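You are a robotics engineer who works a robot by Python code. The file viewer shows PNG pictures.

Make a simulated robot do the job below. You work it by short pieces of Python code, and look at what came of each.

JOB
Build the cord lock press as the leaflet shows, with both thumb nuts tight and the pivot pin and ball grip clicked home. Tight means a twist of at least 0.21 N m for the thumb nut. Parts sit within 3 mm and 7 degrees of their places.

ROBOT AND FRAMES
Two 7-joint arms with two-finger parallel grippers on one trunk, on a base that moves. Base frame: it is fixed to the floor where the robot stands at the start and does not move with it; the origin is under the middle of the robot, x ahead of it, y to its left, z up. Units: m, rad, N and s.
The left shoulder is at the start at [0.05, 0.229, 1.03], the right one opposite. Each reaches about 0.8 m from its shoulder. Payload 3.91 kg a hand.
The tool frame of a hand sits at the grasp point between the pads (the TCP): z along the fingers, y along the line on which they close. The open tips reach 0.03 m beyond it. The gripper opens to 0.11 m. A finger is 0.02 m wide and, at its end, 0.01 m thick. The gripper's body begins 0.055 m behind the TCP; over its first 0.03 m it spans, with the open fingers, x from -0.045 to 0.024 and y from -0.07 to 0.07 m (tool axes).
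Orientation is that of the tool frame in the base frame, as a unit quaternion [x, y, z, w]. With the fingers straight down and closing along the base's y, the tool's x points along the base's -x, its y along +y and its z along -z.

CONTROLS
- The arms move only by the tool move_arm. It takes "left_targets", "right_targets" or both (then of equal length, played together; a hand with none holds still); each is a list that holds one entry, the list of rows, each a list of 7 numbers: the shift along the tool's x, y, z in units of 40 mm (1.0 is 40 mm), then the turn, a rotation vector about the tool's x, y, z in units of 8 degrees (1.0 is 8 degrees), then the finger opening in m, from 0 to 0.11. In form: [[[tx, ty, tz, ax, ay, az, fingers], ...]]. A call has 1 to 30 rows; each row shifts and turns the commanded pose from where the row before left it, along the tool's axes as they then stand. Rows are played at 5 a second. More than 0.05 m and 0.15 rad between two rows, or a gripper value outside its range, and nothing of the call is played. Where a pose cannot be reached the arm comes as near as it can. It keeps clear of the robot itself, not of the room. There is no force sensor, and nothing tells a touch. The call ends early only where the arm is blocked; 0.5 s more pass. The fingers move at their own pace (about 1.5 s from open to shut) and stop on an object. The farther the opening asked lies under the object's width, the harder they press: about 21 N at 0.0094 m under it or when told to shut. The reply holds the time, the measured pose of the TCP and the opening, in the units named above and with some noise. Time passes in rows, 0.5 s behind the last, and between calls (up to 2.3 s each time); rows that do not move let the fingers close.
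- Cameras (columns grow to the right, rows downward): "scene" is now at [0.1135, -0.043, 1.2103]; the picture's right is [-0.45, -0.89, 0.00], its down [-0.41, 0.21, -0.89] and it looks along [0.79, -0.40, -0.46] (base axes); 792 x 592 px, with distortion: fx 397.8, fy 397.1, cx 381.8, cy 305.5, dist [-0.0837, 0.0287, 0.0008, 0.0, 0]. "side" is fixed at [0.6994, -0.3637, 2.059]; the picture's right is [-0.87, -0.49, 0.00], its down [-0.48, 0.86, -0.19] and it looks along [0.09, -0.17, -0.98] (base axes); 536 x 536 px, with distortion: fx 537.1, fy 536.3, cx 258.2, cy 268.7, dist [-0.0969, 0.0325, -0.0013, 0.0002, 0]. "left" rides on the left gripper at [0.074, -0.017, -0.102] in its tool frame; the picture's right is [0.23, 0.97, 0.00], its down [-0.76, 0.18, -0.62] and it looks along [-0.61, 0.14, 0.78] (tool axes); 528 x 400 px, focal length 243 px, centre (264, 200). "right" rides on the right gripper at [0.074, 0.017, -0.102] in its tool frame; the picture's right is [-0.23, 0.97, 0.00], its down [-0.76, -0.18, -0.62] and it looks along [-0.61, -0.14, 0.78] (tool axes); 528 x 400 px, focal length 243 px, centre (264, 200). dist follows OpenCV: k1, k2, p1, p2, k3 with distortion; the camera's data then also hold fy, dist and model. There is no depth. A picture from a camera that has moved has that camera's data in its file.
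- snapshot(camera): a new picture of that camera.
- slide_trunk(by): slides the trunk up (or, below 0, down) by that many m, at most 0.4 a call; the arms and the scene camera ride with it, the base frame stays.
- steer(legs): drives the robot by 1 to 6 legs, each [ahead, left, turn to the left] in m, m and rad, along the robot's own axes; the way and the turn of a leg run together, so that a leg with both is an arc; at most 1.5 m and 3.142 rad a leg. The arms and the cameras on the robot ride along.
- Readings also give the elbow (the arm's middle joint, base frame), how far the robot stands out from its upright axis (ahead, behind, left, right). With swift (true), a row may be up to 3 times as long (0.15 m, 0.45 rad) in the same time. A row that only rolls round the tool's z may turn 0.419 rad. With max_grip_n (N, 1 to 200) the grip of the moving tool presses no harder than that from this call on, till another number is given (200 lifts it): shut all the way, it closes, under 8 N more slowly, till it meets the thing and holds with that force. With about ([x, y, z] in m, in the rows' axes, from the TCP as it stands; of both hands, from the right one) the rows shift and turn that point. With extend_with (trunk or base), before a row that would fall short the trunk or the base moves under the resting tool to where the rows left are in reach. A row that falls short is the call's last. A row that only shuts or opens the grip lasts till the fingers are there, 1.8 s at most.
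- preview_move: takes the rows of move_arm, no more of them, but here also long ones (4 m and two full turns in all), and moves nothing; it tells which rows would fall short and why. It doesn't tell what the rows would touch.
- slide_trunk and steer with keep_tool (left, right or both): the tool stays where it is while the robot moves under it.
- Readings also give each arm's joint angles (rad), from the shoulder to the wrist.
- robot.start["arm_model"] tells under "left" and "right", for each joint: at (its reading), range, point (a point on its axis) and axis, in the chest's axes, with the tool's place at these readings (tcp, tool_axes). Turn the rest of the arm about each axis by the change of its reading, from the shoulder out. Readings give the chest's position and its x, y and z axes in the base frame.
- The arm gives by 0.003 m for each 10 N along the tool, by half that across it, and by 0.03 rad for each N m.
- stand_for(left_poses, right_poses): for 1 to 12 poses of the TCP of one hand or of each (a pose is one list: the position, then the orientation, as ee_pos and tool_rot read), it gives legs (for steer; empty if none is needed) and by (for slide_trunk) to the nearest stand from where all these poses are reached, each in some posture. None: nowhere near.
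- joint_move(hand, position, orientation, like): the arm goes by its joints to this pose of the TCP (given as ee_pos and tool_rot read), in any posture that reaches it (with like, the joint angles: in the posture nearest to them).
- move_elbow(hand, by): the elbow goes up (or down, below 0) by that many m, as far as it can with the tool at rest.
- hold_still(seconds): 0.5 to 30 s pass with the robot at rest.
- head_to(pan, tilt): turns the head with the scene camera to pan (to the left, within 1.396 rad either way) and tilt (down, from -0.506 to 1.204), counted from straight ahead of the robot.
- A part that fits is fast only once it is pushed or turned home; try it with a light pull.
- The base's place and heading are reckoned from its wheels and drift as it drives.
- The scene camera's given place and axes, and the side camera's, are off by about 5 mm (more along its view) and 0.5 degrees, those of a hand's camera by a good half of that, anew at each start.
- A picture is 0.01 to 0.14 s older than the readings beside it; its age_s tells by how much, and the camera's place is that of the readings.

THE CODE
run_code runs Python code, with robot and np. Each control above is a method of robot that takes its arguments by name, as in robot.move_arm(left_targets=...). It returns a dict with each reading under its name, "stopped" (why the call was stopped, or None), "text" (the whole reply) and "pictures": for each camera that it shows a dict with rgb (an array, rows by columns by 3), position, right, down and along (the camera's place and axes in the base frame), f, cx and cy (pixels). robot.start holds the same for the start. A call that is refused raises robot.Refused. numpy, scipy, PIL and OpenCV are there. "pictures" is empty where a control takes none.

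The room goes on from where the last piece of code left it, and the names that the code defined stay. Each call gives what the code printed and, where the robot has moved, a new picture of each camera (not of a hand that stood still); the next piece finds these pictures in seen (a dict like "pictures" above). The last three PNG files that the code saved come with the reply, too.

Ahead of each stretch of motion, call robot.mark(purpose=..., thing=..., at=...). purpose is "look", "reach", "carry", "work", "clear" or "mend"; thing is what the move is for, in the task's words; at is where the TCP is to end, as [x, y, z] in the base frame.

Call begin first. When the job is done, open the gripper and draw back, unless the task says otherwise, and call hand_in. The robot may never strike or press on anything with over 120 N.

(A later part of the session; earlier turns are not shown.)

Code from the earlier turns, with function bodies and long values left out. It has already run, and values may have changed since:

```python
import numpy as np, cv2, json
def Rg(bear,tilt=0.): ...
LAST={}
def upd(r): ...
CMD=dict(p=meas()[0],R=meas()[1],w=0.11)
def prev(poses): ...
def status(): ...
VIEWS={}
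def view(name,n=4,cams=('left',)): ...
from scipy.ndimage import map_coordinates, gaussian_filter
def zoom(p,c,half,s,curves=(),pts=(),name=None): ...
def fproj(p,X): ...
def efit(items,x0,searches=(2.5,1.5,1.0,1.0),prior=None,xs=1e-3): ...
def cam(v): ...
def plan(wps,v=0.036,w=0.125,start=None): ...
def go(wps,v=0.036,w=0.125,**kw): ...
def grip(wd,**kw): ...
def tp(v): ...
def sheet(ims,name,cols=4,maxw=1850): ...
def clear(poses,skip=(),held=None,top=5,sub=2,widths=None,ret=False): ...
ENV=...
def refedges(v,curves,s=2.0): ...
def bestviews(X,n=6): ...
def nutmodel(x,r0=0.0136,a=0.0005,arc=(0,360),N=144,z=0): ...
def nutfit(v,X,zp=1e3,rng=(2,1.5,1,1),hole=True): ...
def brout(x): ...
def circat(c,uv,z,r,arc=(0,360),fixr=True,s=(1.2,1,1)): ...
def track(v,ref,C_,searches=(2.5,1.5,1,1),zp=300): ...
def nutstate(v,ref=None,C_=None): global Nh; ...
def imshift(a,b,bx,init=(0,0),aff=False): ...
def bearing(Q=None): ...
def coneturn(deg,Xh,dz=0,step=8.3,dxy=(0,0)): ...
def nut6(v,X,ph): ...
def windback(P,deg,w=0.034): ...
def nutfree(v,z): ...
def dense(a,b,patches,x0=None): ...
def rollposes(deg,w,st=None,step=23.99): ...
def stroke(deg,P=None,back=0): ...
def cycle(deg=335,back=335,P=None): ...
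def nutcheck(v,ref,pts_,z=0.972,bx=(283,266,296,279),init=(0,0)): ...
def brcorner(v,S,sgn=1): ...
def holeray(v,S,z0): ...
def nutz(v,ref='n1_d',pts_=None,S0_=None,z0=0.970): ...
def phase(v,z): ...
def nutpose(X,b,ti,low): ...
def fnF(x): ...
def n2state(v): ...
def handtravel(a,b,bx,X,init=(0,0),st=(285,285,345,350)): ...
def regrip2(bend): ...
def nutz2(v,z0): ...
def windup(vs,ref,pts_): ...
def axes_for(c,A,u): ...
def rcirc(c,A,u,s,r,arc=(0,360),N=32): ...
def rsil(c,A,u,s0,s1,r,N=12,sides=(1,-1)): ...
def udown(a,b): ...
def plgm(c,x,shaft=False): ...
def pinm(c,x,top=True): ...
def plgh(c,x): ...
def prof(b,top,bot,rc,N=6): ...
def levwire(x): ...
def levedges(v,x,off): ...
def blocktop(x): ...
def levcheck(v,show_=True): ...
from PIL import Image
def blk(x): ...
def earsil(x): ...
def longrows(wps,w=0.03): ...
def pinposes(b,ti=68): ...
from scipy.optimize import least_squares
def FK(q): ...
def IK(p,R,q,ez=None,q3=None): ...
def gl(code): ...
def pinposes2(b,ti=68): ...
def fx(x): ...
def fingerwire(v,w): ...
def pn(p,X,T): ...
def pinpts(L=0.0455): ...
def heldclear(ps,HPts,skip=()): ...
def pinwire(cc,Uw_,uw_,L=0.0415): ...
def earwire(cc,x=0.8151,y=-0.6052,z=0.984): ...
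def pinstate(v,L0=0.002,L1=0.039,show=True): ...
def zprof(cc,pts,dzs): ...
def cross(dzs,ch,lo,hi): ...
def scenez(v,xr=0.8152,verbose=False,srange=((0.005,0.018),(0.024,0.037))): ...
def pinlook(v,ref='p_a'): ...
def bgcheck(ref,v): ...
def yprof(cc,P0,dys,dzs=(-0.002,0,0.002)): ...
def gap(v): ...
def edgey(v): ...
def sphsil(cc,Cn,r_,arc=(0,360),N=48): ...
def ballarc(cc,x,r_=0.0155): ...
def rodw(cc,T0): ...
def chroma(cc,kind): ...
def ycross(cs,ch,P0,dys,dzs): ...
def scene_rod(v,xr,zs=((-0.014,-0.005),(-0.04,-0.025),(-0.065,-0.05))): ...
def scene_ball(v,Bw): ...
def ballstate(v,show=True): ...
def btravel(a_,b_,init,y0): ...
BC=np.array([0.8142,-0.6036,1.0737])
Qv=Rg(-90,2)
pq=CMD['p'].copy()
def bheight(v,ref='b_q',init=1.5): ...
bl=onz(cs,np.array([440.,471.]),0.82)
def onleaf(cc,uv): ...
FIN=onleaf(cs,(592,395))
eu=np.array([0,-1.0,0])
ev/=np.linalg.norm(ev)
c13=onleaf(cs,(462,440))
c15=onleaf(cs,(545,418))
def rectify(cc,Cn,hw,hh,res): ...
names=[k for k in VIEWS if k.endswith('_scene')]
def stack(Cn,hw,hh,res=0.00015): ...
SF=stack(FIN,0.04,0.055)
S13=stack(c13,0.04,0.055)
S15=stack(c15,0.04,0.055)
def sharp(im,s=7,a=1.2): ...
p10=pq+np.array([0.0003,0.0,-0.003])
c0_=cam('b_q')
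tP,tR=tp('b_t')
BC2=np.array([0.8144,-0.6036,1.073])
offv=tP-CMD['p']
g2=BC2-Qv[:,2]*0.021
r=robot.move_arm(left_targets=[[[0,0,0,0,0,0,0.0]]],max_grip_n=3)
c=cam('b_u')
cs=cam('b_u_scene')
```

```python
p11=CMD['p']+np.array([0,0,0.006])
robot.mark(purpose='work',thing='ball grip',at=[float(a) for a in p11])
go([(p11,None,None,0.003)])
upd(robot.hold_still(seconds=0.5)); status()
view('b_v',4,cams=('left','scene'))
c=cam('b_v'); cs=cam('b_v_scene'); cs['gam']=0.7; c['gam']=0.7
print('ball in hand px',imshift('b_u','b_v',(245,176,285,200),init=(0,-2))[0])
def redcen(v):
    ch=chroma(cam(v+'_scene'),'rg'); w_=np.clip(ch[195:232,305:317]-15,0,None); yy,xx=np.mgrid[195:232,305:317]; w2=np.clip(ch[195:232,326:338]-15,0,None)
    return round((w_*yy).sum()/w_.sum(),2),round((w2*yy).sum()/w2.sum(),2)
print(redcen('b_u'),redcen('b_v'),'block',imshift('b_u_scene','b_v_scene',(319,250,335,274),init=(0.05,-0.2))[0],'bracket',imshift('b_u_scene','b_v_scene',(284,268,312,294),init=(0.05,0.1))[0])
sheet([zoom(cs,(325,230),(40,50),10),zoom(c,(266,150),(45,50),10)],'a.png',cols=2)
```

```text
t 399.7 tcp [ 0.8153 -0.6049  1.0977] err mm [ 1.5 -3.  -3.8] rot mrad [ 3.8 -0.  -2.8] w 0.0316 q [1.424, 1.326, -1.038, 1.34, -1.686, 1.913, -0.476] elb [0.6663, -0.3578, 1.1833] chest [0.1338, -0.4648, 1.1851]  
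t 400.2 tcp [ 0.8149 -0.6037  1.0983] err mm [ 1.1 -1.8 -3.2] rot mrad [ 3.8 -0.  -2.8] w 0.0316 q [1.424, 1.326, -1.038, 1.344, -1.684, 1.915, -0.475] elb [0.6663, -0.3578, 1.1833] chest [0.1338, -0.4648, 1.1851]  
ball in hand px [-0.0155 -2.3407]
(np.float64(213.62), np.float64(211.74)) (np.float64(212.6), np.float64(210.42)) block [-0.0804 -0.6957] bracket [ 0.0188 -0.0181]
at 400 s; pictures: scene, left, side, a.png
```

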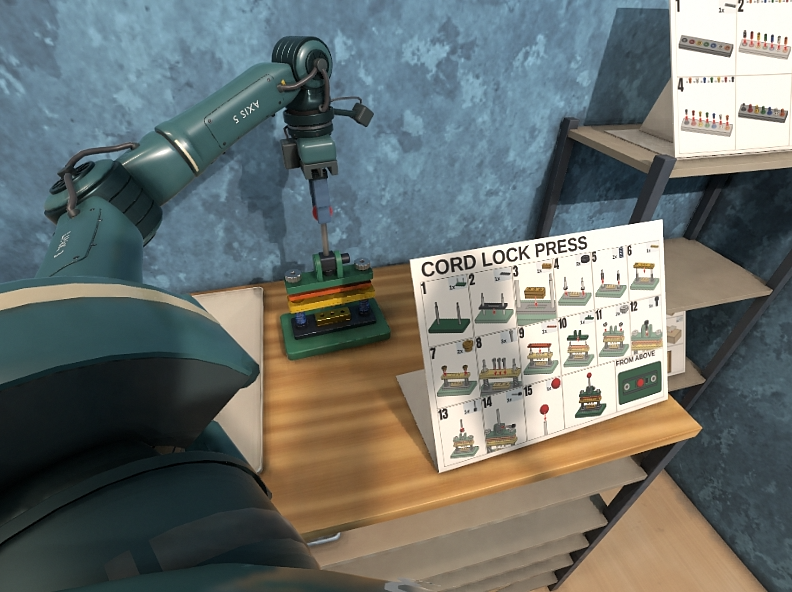

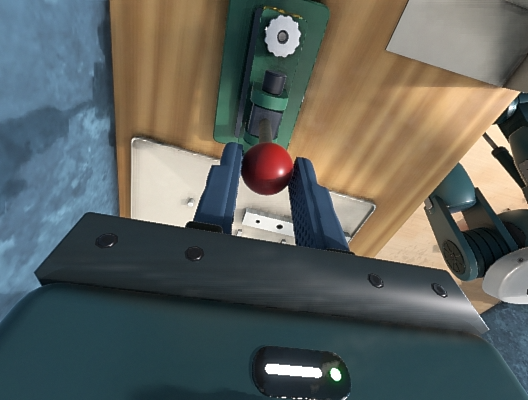

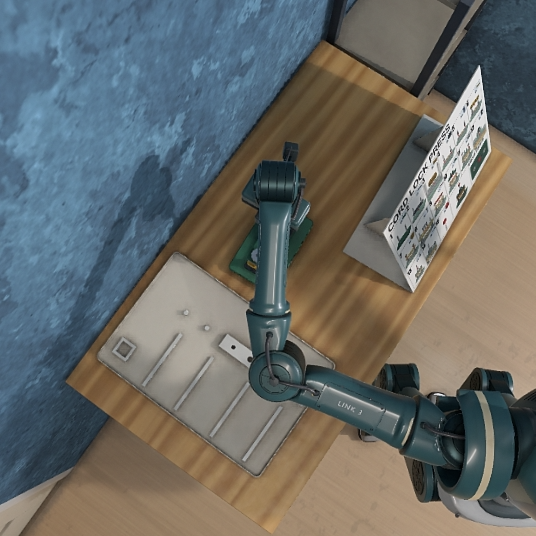

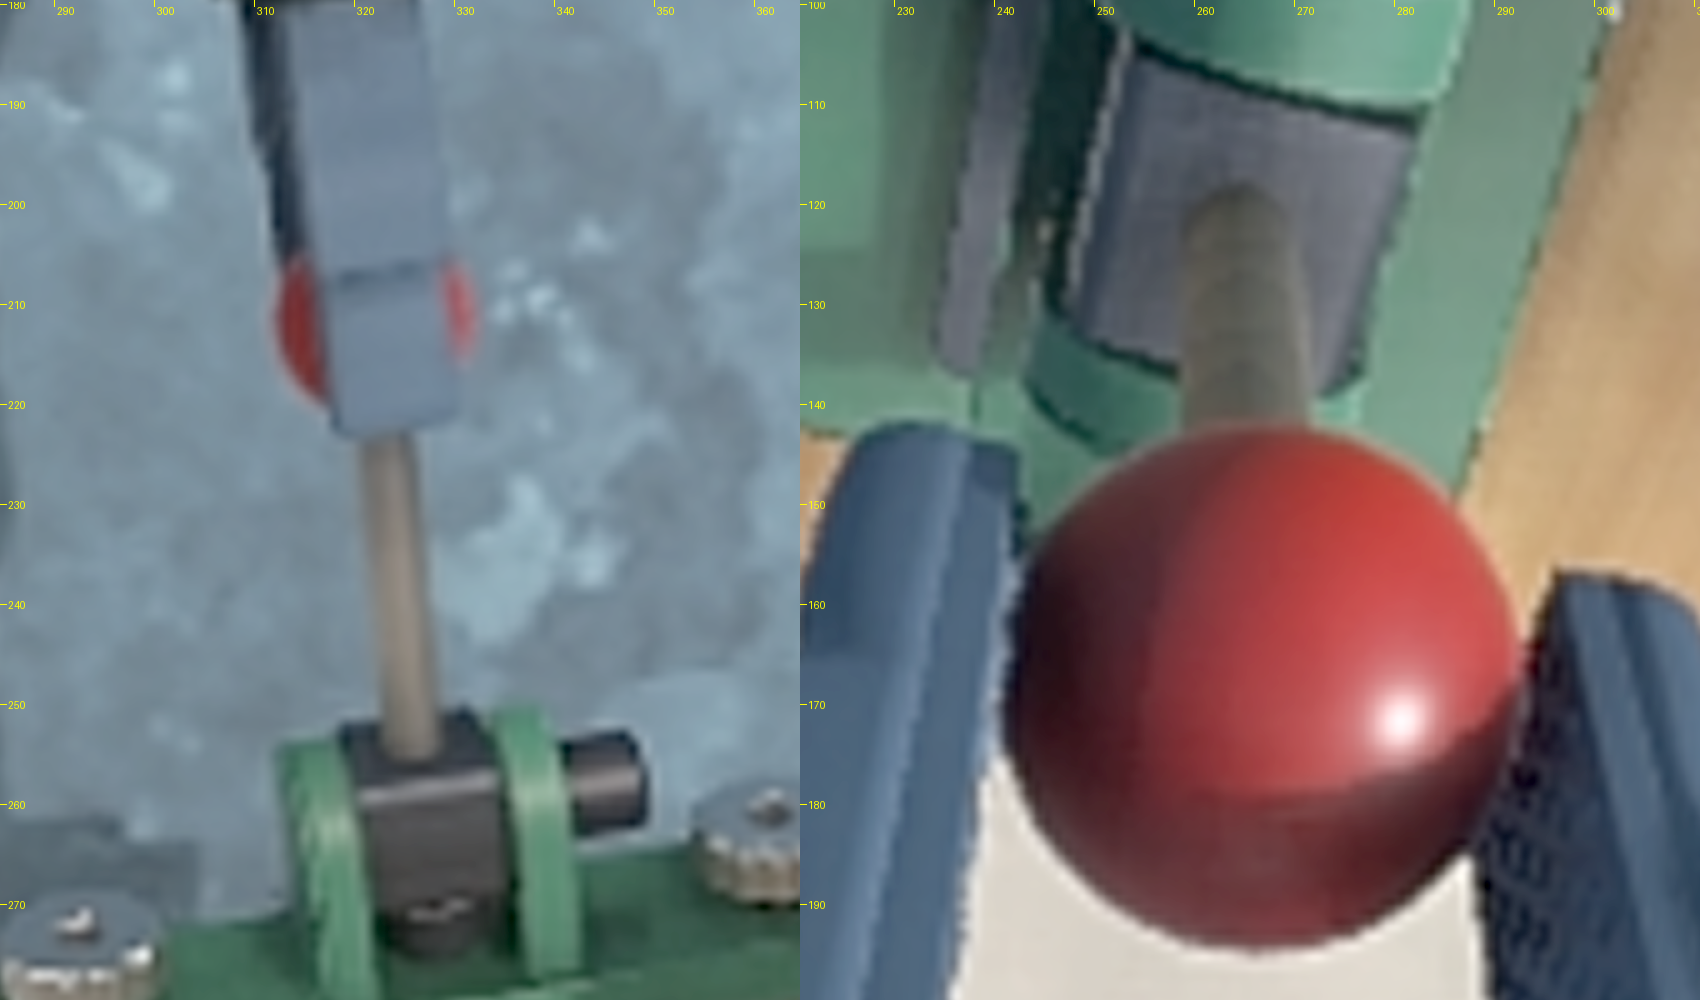

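```python
for k_ in ['base','grey','die','yellow','orange','bracket','sp_a','sr_a','bu_a','pu_a','post1','nut1']:
    P_=np.array(ENV[k_]); print(k_,np.round(P_.min(0),4),np.round(P_.max(0),4))
Image.fromarray(np.clip(SF,0,255).astype(np.uint8)).resize((1068,1468),Image.BICUBIC).save('a.png'); print(SF.shape)
```

```text
base [ 0.756  -0.7016  0.822 ] [ 0.873  -0.5066  0.8405]
grey [ 0.7865 -0.6831  0.84  ] [ 0.8425 -0.5251  0.85  ]
die [ 0.8032 -0.6367  0.84  ] [ 0.8268 -0.5717  0.866 ]
yellow [ 0.795  -0.6845  0.899 ] [ 0.835  -0.5255  0.9137]
orange [ 0.8    -0.6805  0.923 ] [ 0.83   -0.5295  0.932 ]
bracket [ 0.797  -0.684   0.9425] [ 0.833 -0.526  0.999]
sp_a [ 0.8013 -0.5553  0.85  ] [ 0.8272 -0.5294  0.86  ]
sr_a [ 0.8058 -0.5526  0.86  ] [ 0.8241 -0.5342  0.896 ]
bu_a [ 0.802  -0.5565  0.9137] [ 0.8279 -0.5306  0.9215]
pu_a [ 0.8087 -0.5917  0.9137] [ 0.8215 -0.5787  0.9237]
post1 [ 0.8082 -0.5484  0.84  ] [ 0.8202 -0.5364  0.9625]
nut1 [ 0.8009 -0.558   0.9545] [ 0.8295 -0.5295  0.9705]
(734, 534, 3)
at 400 s; pictures: a.png
```

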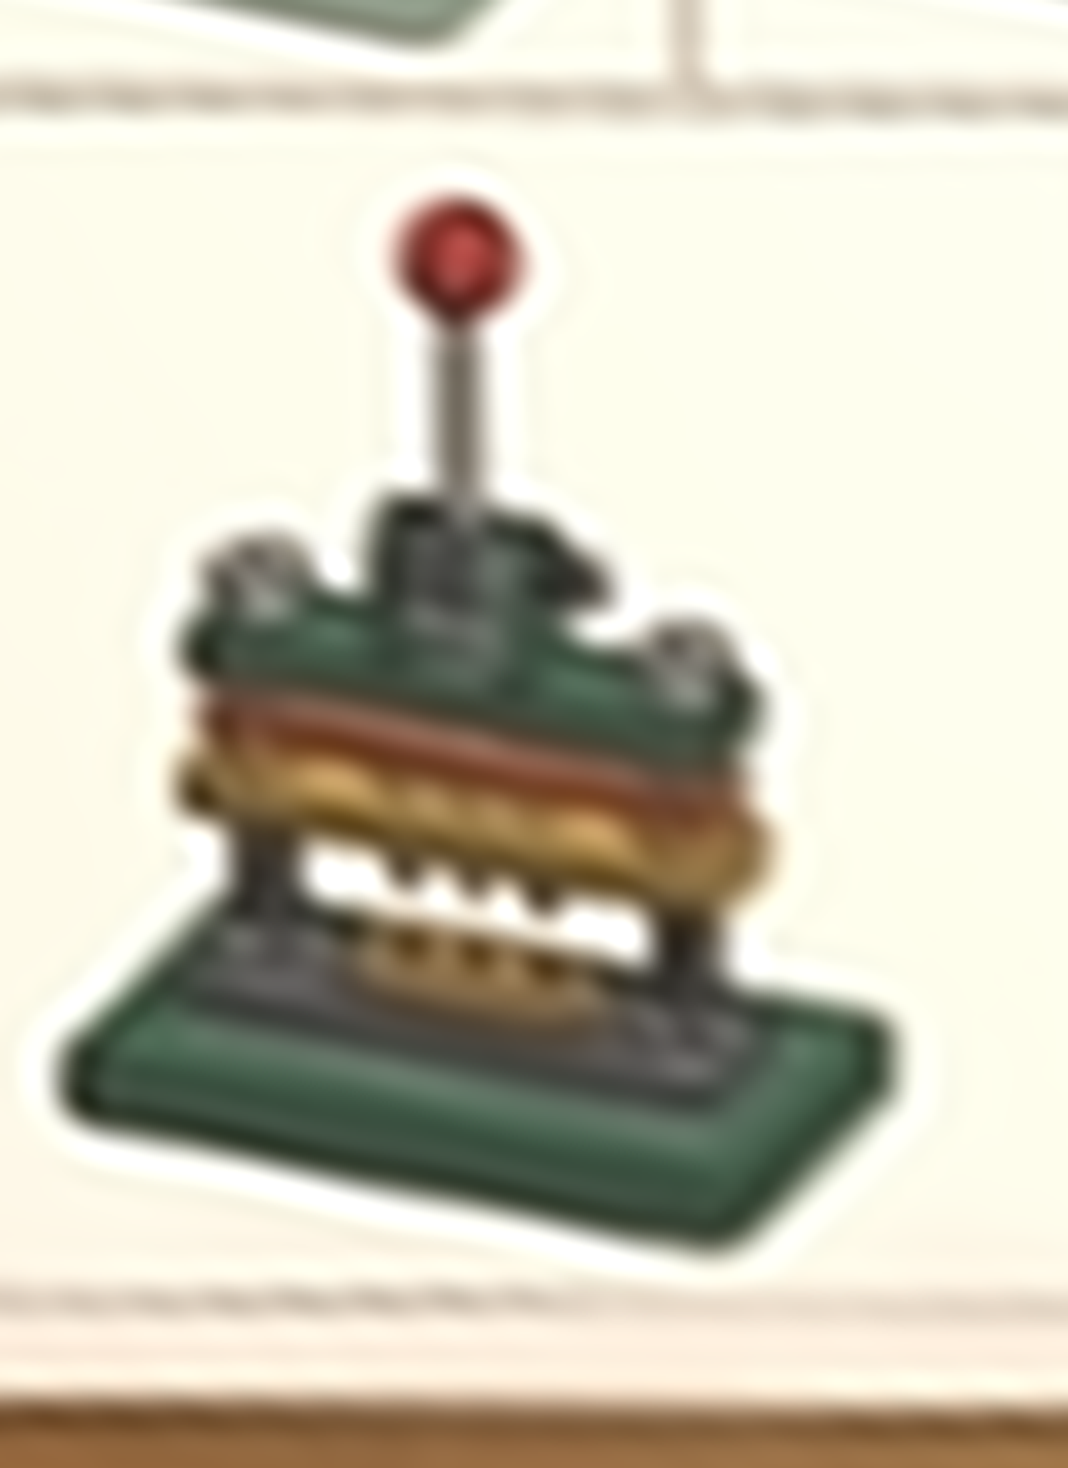

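```python
def rbox(Lx,Ly,z0,z1,rc=0.004,cy=0.0):
    o=[]
    for sx in (1,-1):
        for sy in (1,-1):
            for an in np.linspace(0,np.pi/2,5):
                for z in (z0,z1): o.append([sx*(Lx/2-rc+rc*np.cos(an)),cy+sy*(Ly/2-rc+rc*np.sin(an)),z])
    return np.array(o)
A24=np.linspace(0,2*np.pi,24,endpoint=False)
def vcyl(cy,r_,z0,z1): return np.array([[r_*np.cos(a),cy+r_*np.sin(a),z] for a in A24 for z in (z0,z1)])
def ycyl(y0,y1,r_,z): return np.array([[r_*np.cos(a),y,z+r_*np.sin(a)] for a in A24 for y in (y0,y1)])
SPH=np.array([[np.cos(a)*np.cos(b),np.sin(a)*np.cos(b),np.sin(b)] for a in A24 for b in np.linspace(-1.5,1.5,15)])
def prims(zb,bx=0.117,by=0.195,bz=0.8405):
    P=[rbox(bx,by,0.82,bz,0.009),rbox(0.056,0.158,0.84,0.85),rbox(0.024,0.065,0.85,0.866,0.002),rbox(0.04,0.159,0.9,0.9137),rbox(0.03,0.151,0.923,0.932),rbox(0.0386,0.155,0.941,0.9545)]
    for s in (1,-1):
        P+=[vcyl(s*0.0615,0.013,0.85,0.86),vcyl(s*0.0615,0.009,0.86,0.9),vcyl(s*0.0615,0.0125,0.9137,0.923),vcyl(s*0.0615,0.007,0.92,0.96),vcyl(s*0.0615,0.0137,0.9595,0.9704)]
        P+=[np.vstack([ycyl(s*0.0135,s*0.0225,0.0155,0.9837),rbox(0.031,0.009,0.9545,0.9837,0.0005,s*0.018)])]
    P+=[vcyl(y,0.003,0.882,0.92) for y in (-0.02,0,0.02)]
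    P+=[rbox(0.026,0.0244,0.9545,0.9962,0.001),ycyl(-0.0225,-0.0372,0.0086,0.9837),vcyl(0,0.0049,0.99,zb),SPH*0.0156+[0,0,zb]]
    return P
Hh,Ww=SF.shape[:2]
obs=SF[...,2]; bgv=np.median(obs[80:200,20:120]); dark=np.clip((bgv-obs)/(bgv-110),0,1)
msk=np.zeros((Hh,Ww),bool); msk[75:635,10:480]=True
def render(x,fix=None):
    az,el,sc_,u0,v0,asp,sh1,sh2,pers,zb,bl_,grow,bx,by=x
    d=np.array([np.cos(el)*np.cos(az),np.cos(el)*np.sin(az),-np.sin(el)]); rt_=np.array([np.sin(az),-np.cos(az),0]); dn=np.cross(d,rt_)
    S=4; m=np.zeros((Hh*S//2,Ww*S//2),np.uint8)
    for P in prims(zb,bx,by):
        Q=P-[0,0,0.94]; w_=1/(1+pers*(Q@d)); a=Q@rt_*w_*sc_*1e3; b=Q@dn*w_*sc_*1e3
        uv=np.c_[u0+a+sh1*b,v0+asp*b+sh2*a]*S/2
        cv2.fillConvexPoly(m,cv2.convexHull(np.round(uv*16).astype(np.int32)),255,cv2.LINE_AA,4)
    m=cv2.resize(m.astype(np.float32)/255,(Ww,Hh),interpolation=cv2.INTER_AREA)
    return np.clip((cv2.GaussianBlur(m,(0,0),abs(bl_))-0.5+grow)*1.6+0.5,0,1)
x0_=np.array([0.4,0.45,1.85,234,345,1.0,0.02,0.0,0.0,1.073,6.0,0.05,0.117,0.195])
stp=np.array([0.004,0.004,0.005,0.4,0.4,0.003,0.003,0.003,0.03,0.0003,0.2,0.01,0.0005,0.0005])
def fitL(x0_,free,n=14):
    x=x0_.copy()
    for it in range(n):
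        r0=(render(x)-dark)[msk]; J=[]
        for i in free:
            e=np.zeros(len(x)); e[i]=stp[i]; J.append(((render(x+e)-render(x-e))[msk])/2)
        J=np.array(J).T; w_=1/np.sqrt(1+(r0/0.25)**2)
        dx=np.linalg.lstsq(J*w_[:,None],-r0*w_,rcond=None)[0]; x[free]+=np.clip(dx,-25,25)*stp[free]
    return x,np.sqrt(np.mean((render(x)-dark)[msk]**2))
xa,e_=fitL(x0_,[0,1,2,3,4,6],10); xa,e_=fitL(xa,[0,1,2,3,4,5,6,7,9,10,11],10); print(np.round(xa,4),e_)
xb_,e_=fitL(xa,[0,1,2,3,4,5,6,7,8,9,10,11],10); print(np.round(xb_,4),e_)
xc_,e_=fitL(xa,[0,1,2,3,4,5,6,7,9,10,11,12,13],10); print(np.round(xc_,4),e_)
Image.fromarray(np.hstack([(dark*255).astype(np.uint8),(render(xa)*255).astype(np.uint8),np.clip(128+(render(xa)-dark)*200,0,255).astype(np.uint8)])).save('a.png')
```

```text
[  0.4289   0.45     1.87   234.8307 353.5199   0.9819   0.0309   0.0097   0.       1.0758   5.5651   0.1548   0.117    0.195 ] 0.03967175509084343
[  0.4306   0.4472   1.8743 234.771  353.5744   0.9794   0.0304   0.0092   0.0527   1.0753   5.5924   0.1512   0.117    0.195 ] 0.03942250755793668
[  0.4345   0.454    1.8712 234.8063 353.5326   0.9833   0.0308   0.0044   0.       1.0759   5.581    0.1508   0.1155   0.1959] 0.039162868286993106
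at 400 s; pictures: a.png
```

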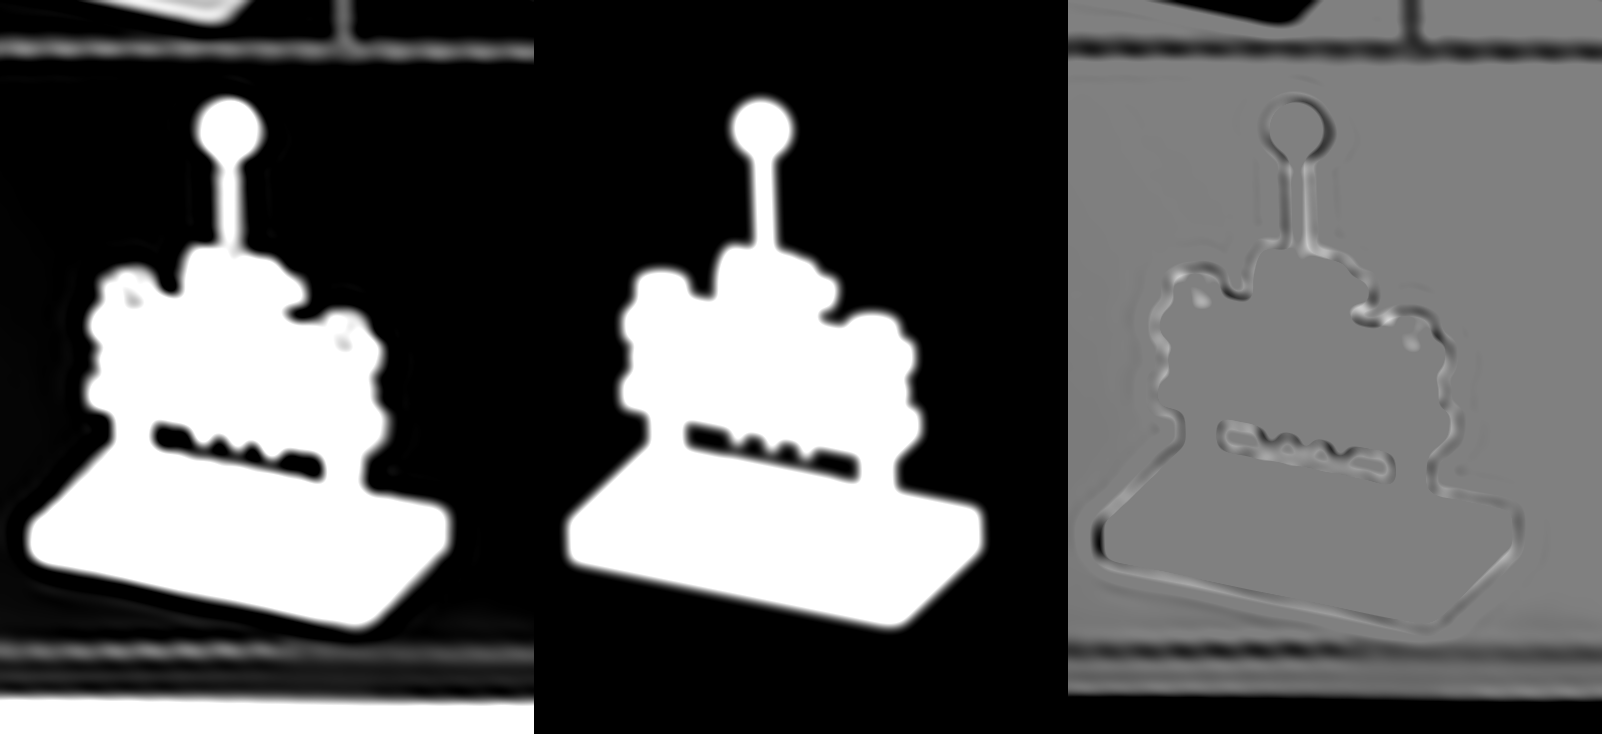

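```python
endp=np.array([0.70,-0.43,1.13])
wp=[(CMD['p']+[0,0.022,0.02],Rg(-90,7),0.05,0.02),(endp,Rg(-90,22),0.07,None)]
ENV['ball']=BC2+SPH*0.0156
st_=dict(CMD); CMD['w']=0.044; ps=plan(wp); print(clear(ps,ret=True)[:3]); CMD.update(st_)
assert prev(ps)['text']=='every row is in reach'
robot.mark(purpose='clear',thing='ball grip',at=[float(a) for a in endp])
r=robot.move_arm(left_targets=[[[0,0,0,0,0,0,0.044]]],max_grip_n=200); CMD['w']=0.044; upd(r); status()
assert LAST['left_width']>0.04
go(wp)
upd(robot.hold_still(seconds=1.0)); status()
view('end',5,cams=('left','scene'))
cs=cam('end_scene'); cs['gam']=0.75
zoom(cs,(335,278),(75,85),10).save('a.png')
```

```text
[('ball', 'tip-', np.float64(9.0), '1/18'), ('lever', 'tip-', np.float64(18.8), '1/18'), ('bracket', 'tip-', np.float64(78.0), '1/18')]
t 400.8 tcp [ 0.8146 -0.6035  1.1001] err mm [ 0.8 -1.6 -1.4] rot mrad [ 3.8 -0.  -2.8] w 0.0443 q [1.428, 1.326, -1.037, 1.34, -1.686, 1.916, -0.476] elb [0.6663, -0.3578, 1.1833] chest [0.1335, -0.4648, 1.1852]  
t 403.1 tcp [ 0.7023 -0.432   1.1278] err mm [ 2.3 -2.  -2.2] rot mrad [-1.7  0.3 -5.8] w 0.0705 q [1.606, 2.169, -1.171, 1.995, -1.187, 1.648, -0.559] elb [0.5295, -0.1456, 1.1871] chest [0.1336, -0.465, 1.1833]  
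t 404.1 tcp [ 0.7023 -0.4318  1.1279] err mm [ 2.3 -1.8 -2.1] rot mrad [ 2.5 -1.1 -5.6] w 0.0705 q [1.606, 2.168, -1.169, 1.993, -1.187, 1.649, -0.559] elb [0.5295, -0.1456, 1.1871] chest [0.1335, -0.465, 1.1833]
at 404 s; pictures: scene, left, side, a.png
```

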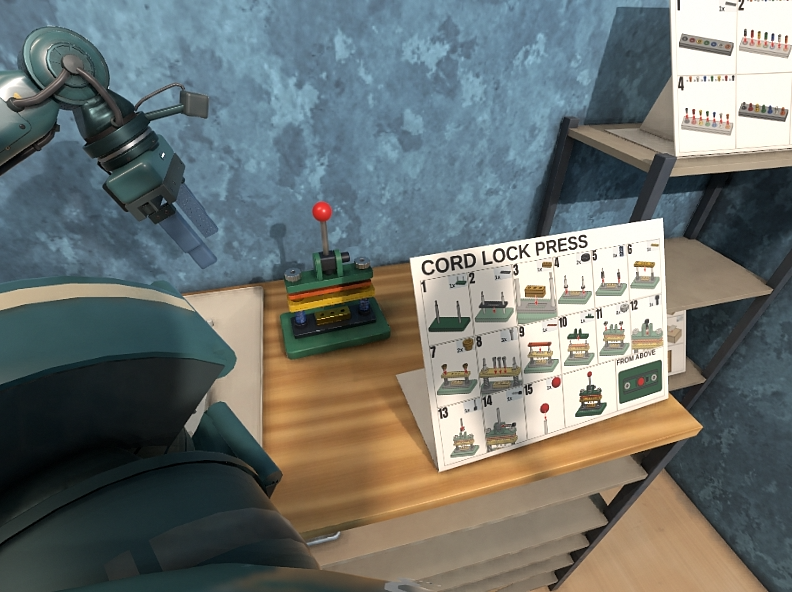

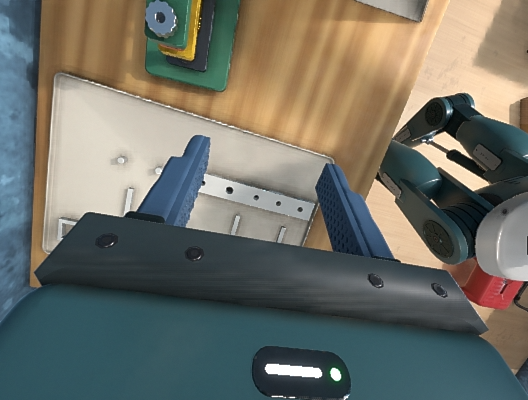

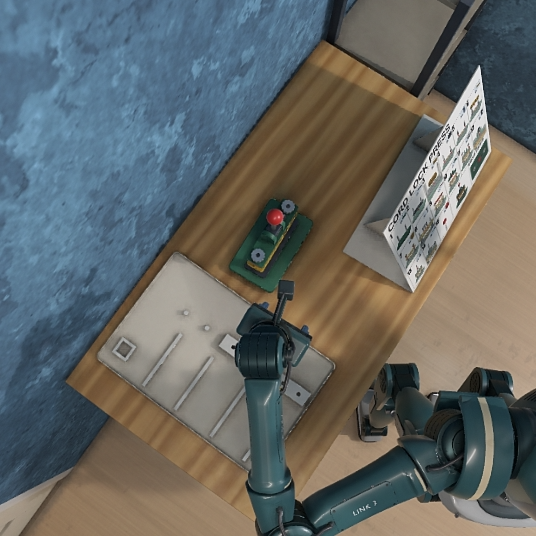

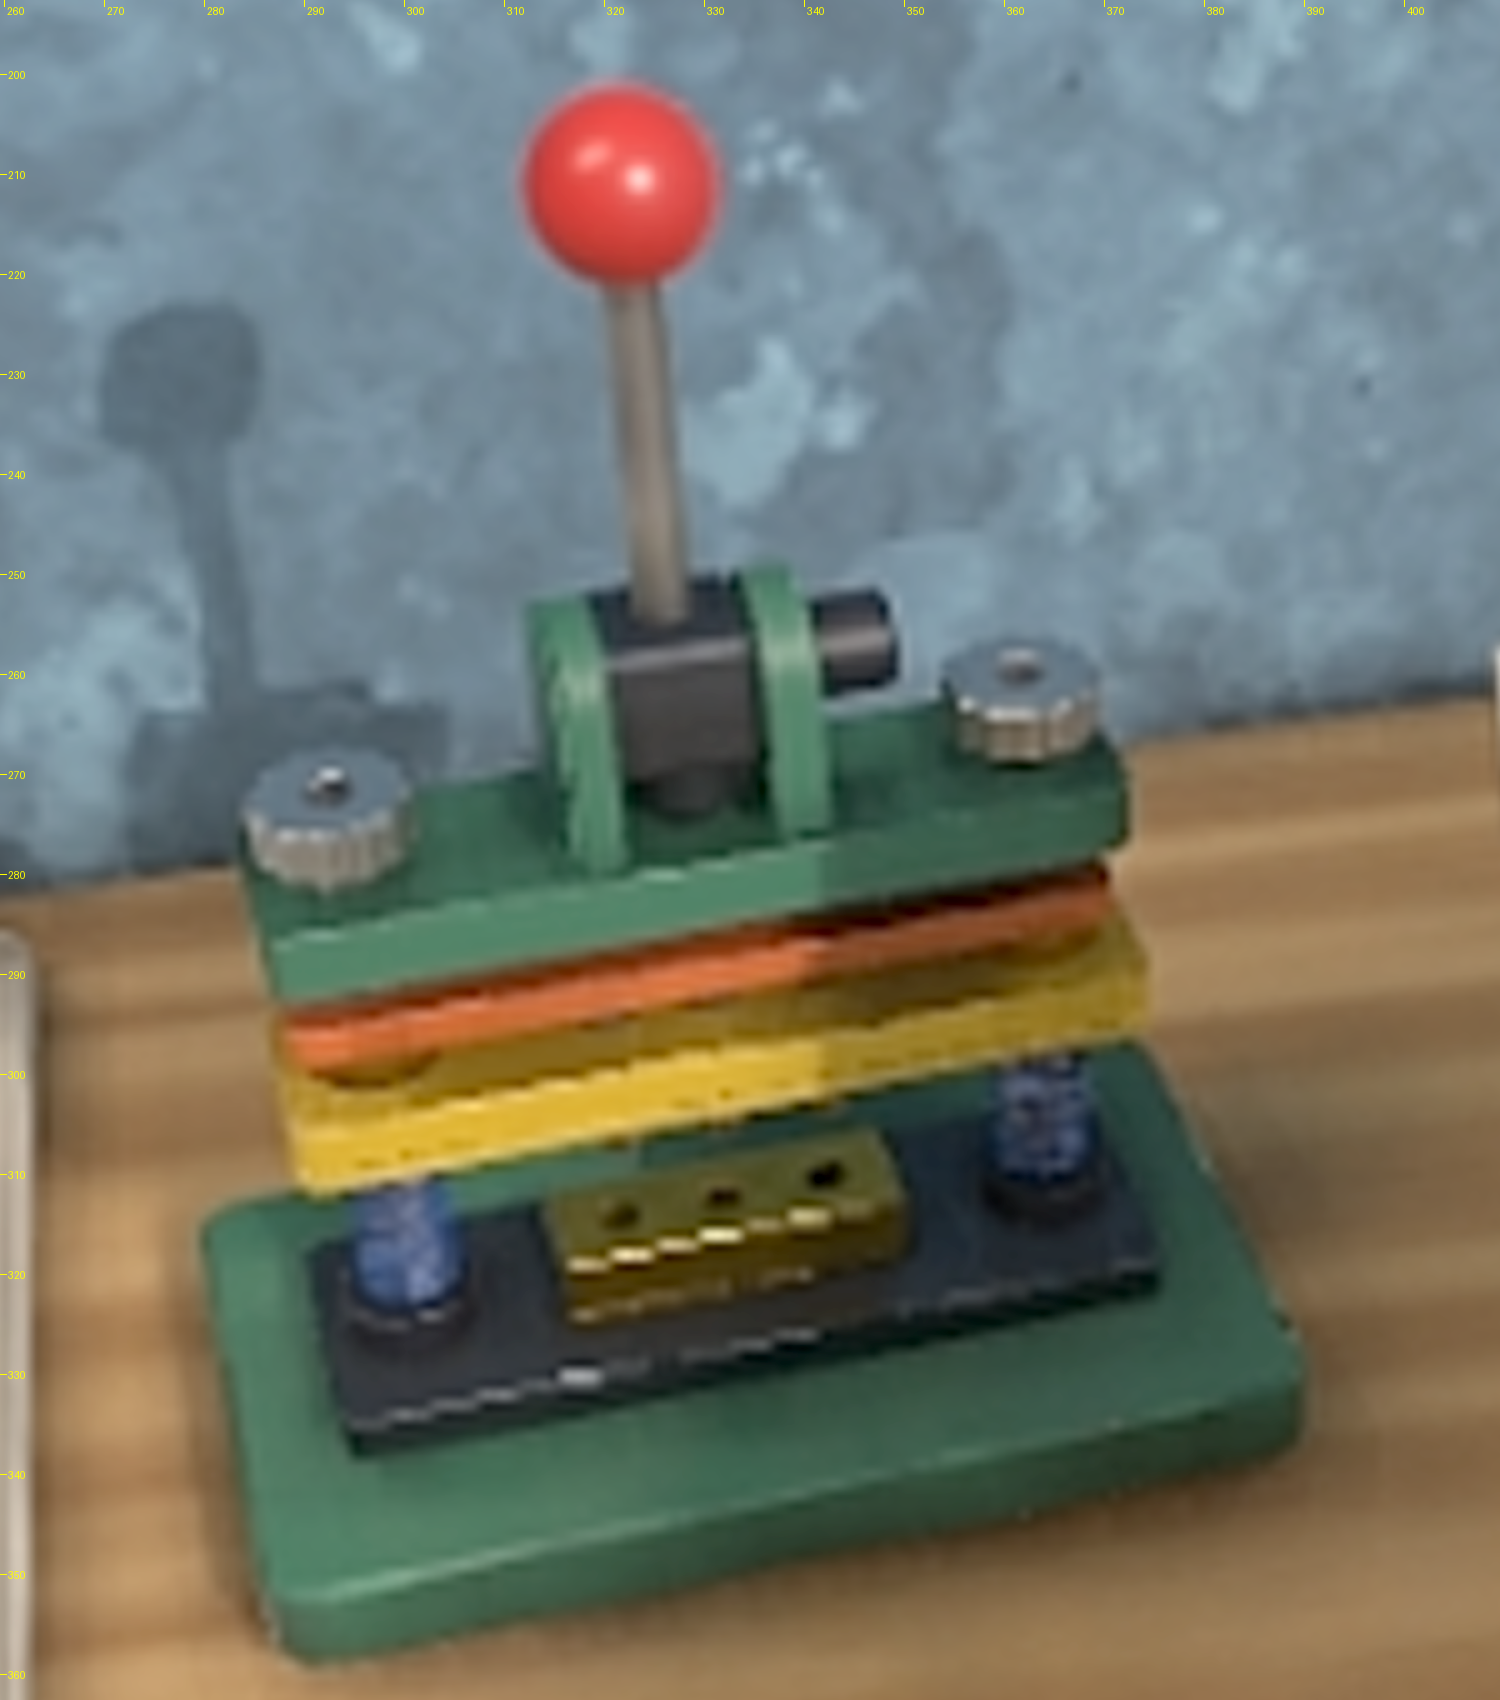

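```python
def rimy(v):
    ch=chroma(cam(v+'_scene'),'rg'); w_=np.clip(ch[195:235,305:340]-35,0,40); yy,xx=np.mgrid[195:235,305:340]
    xs_=(w_*xx).sum()/w_.sum(); ys=np.arange(210,234,0.1)
    pr=np.mean([map_coordinates(ch,[ys,np.full_like(ys,xs_+d)],order=3) for d in (-3,-2,-1,0,1,2,3)],0); k=np.argmax(pr)
    return xs_,cross(ys[k:],pr[k:],pr[k],pr[-10:].mean())[0]
for v_ in ['b_q','b_t','end']:
    bl2=imshift('b_q_scene',v_+'_scene',(321,252,333,270),init=(0.02,-0.3))[0]; br=imshift('b_q_scene',v_+'_scene',(284,268,312,294),init=(0.05,-0.3))[0]
    rx,ry=rimy(v_); print(v_,'rim',round(rx,2),round(ry,2),'block',np.round(bl2,2),'bracket',np.round(br,2),'rim - block',round(ry-bl2[1],2))
for v_ in ['b_hov','b_in','b_h','b_q','b_t','end']:
    if v_+'_scene' not in VIEWS: continue
    cc=cam(v_+'_scene'); g=np.asarray(cc['f32'],float); o=imshift('end_scene',v_+'_scene',(284,266,312,292),init=(0.02,0.2))[0]
    xs_=np.arange(344,354,0.1); pr=np.mean([map_coordinates(g[...,2],[np.full_like(xs_,y+o[1]),xs_+(y-256)*0.15],order=3) for y in (252.8,258.5,259.5)],0)
    print(v_,'pin head end x - bracket shift',round(cross(xs_,pr,pr[:15].mean(),pr[-15:].mean())[-1]-o[0],2))
sd=robot.snapshot(camera='side')['pictures']['side']
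s0=robot.start['pictures']['side']['rgb']
Image.fromarray(np.hstack([s0,sd['rgb']])).resize((1800,900),Image.BICUBIC).save('a.png')
```

```text
b_q rim 321.97 220.94 block [ 0. -0.] bracket [ 0. -0.] rim - block 220.94
b_t rim 321.89 221.6 block [ 0.13 -0.03] bracket [ 0.02 -0.02] rim - block 221.63
end rim 321.71 220.13 block [-0.04 -0.98] bracket [-0.2  -1.11] rim - block 221.11
b_hov pin head end x - bracket shift 348.81
b_h pin head end x - bracket shift 348.92
b_q pin head end x - bracket shift 348.79
b_t pin head end x - bracket shift 348.75
end pin head end x - bracket shift 348.96
at 404 s; pictures: a.png
```

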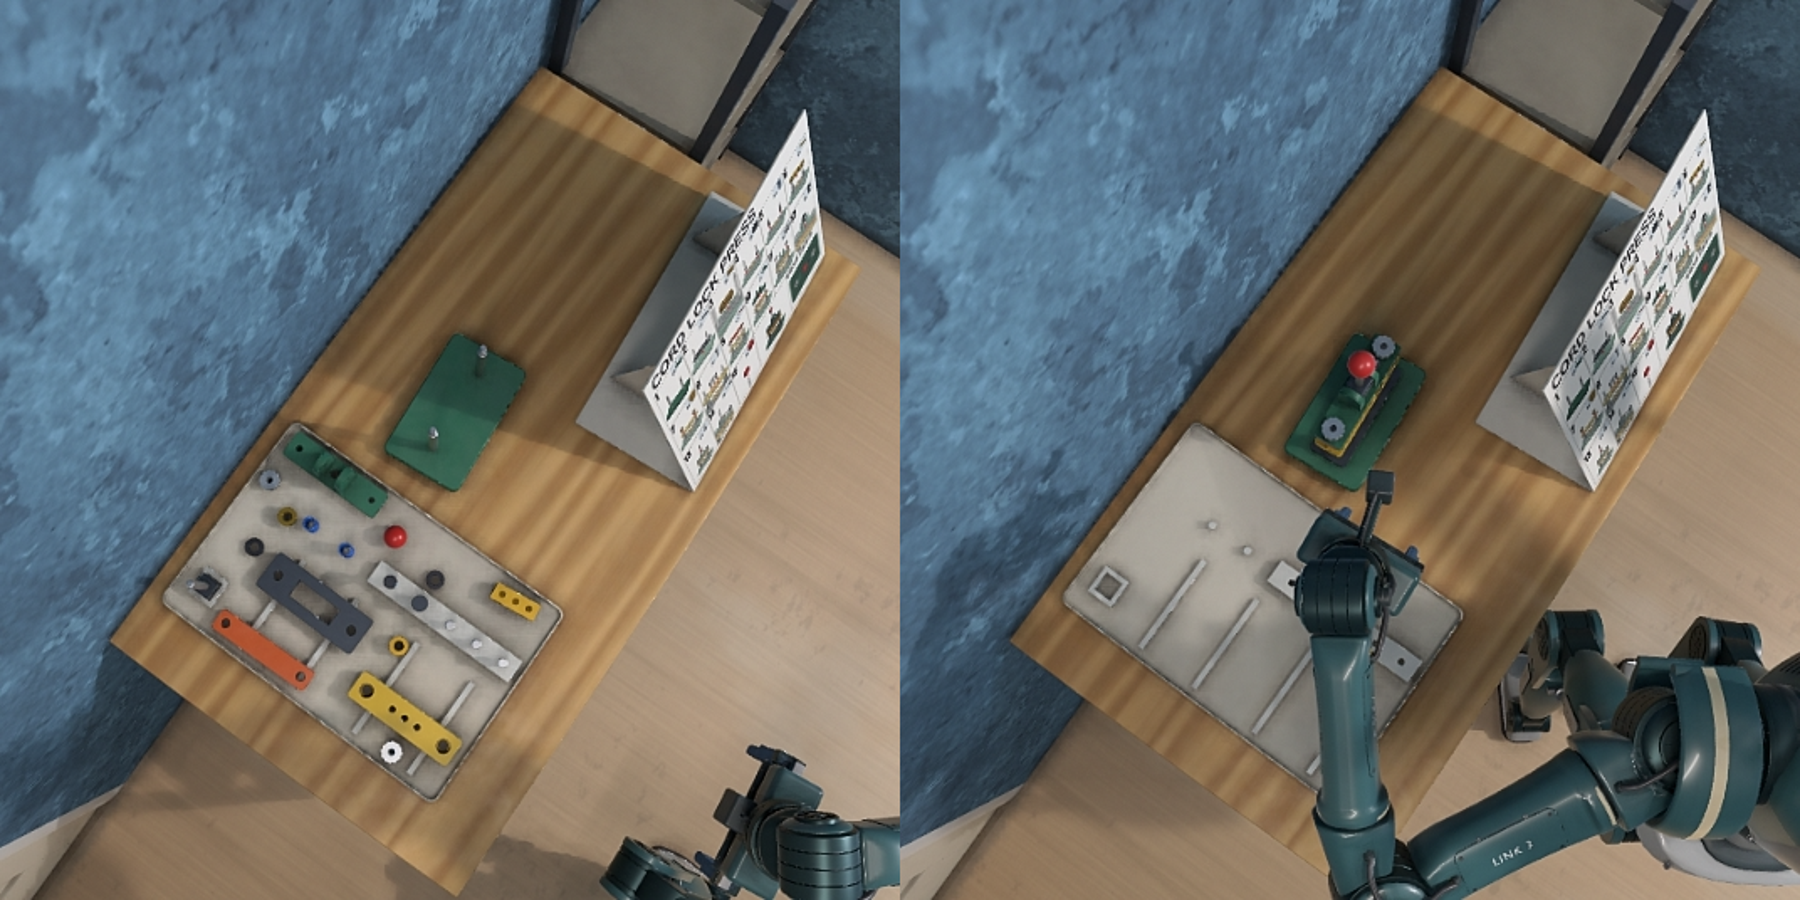

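```python
def hl(v):
    g=np.asarray(cam(v+'_scene')['f32'],float)[...,1]; sub=g[205:217,320:328]; k=np.unravel_index(np.argmax(sub),sub.shape); y0,x0=k[0]+205,k[1]+320
    yy,xx=np.mgrid[y0-3:y0+4,x0-3:x0+4]; d=g[y0-3:y0+4,x0-3:x0+4]
    s=least_squares(lambda p:(p[0]+p[5]*(xx-x0)+p[6]*(yy-y0)+p[1]*np.exp(-((xx-p[2])**2+(yy-p[3])**2)/(2*p[4]**2))-d).ravel(),[40,150,x0,y0,1.0,0,0]); return s.x[2:4]
def blockline(v,o):
    g=np.asarray(cam(v+'_scene')['f32'],float).mean(2); ys=np.arange(254,264,0.05)+o
    pr=np.mean([map_coordinates(g,[ys-(x-328)*0.13,np.full_like(ys,x)],order=3) for x in np.arange(323,333.1,1)],0); return ys[np.argmax(pr)]
def ballfit(v):
    cc=cam(v+'_scene'); ch=chroma(cc,'rg'); C=np.array([0.8145,-0.603,1.074])
    for it in range(4):
        X,T=sphsil(cc,C,0.0156,(-30,210),40); rad=(X-C)/np.linalg.norm(X-C,axis=1)[:,None]; ds=np.arange(-0.005,0.0061,0.0002); off=[]
        for Xi,ri in zip(X,rad):
            uv=fproj(cc,Xi+ds[:,None]*ri); pr=map_coordinates(ch,[uv[:,1],uv[:,0]],order=3); off.append(cross(ds,pr,pr[:4].mean(),pr[-3:].mean())[0])
        off=np.array(off); an=np.degrees(np.linspace(np.radians(-27),np.radians(207),40)); k=np.abs(an-85)>25
        s_=np.linalg.lstsq(np.c_[rad[:,1],rad[:,2],np.ones(40)][k],off[k],rcond=None)[0]; C[1:]+=s_[:2]
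    return fproj(cc,C[None])[0]
ref=cam('b_t_scene')
Pb=np.array([0.8145,-0.603,1.074]); Pk=np.array([0.802,-0.6045,0.996]); Pr=np.array([0.805,-0.55,0.958])
def sens(P):
    c2=dict(ref); c2['position']=np.array(ref['position'])+[0,0,-0.001]
    return (fproj(ref,(P+[0,0,0.001])[None])-fproj(ref,P[None]))[0,1]
print('px per mm up: ball',sens(Pb),'block',sens(Pk),'bracket',sens(Pr),'ball per mm x',(fproj(ref,(Pb+[0.001,0,0])[None])-fproj(ref,Pb[None]))[0])
for v_ in ['b_q','b_r','b_s','b_t','end']:
    br=imshift('b_t_scene',v_+'_scene',(284,268,312,294),init=(0.05,-0.3))[0]; cz=br[1]/sens(Pr)
    h=hl(v_); bf=ballfit(v_); bk=blockline(v_,br[1])
    print(v_,'cam drop mm %.2f'%cz,'highlight',np.round(h,2),'outline',np.round(bf,2),'block line %.2f'%bk,'| heights mm: hl %.2f outline %.2f block %.2f'%((h[1]-211.9)/sens(Pb)-cz,(bf[1]-212.5)/sens(Pb)-cz,(bk-259)/sens(Pk)-cz))
```

```text
px per mm up: ball -0.5744170946174165 block -0.5057228203599493 bracket -0.476348247151293 ball per mm x [-0.1164 -0.2511]
b_q cam drop mm 0.01 highlight [323.58 211.1 ] outline [321.79 211.78] block line 258.95 | heights mm: hl 1.37 outline 1.24 block 0.10
b_r cam drop mm -0.91 highlight [323.88 213.4 ] outline [322.1  214.03] block line 260.03 | heights mm: hl -1.71 outline -1.75 block -1.13
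b_s cam drop mm -1.17 highlight [323.88 213.75] outline [322.13 214.34] block line 260.26 | heights mm: hl -2.05 outline -2.04 block -1.32
b_t cam drop mm 0.00 highlight [323.46 211.9 ] outline [321.69 212.46] block line 259.00 | heights mm: hl -0.01 outline 0.06 block -0.00
end cam drop mm 2.23 highlight [323.54 210.44] outline [321.73 211.07] block line 257.89 | heights mm: hl 0.31 outline 0.26 block -0.03
at 404 s; pictures: none, as the robot has not moved
```

Request:
hand_in()

```text
Handed in.
```

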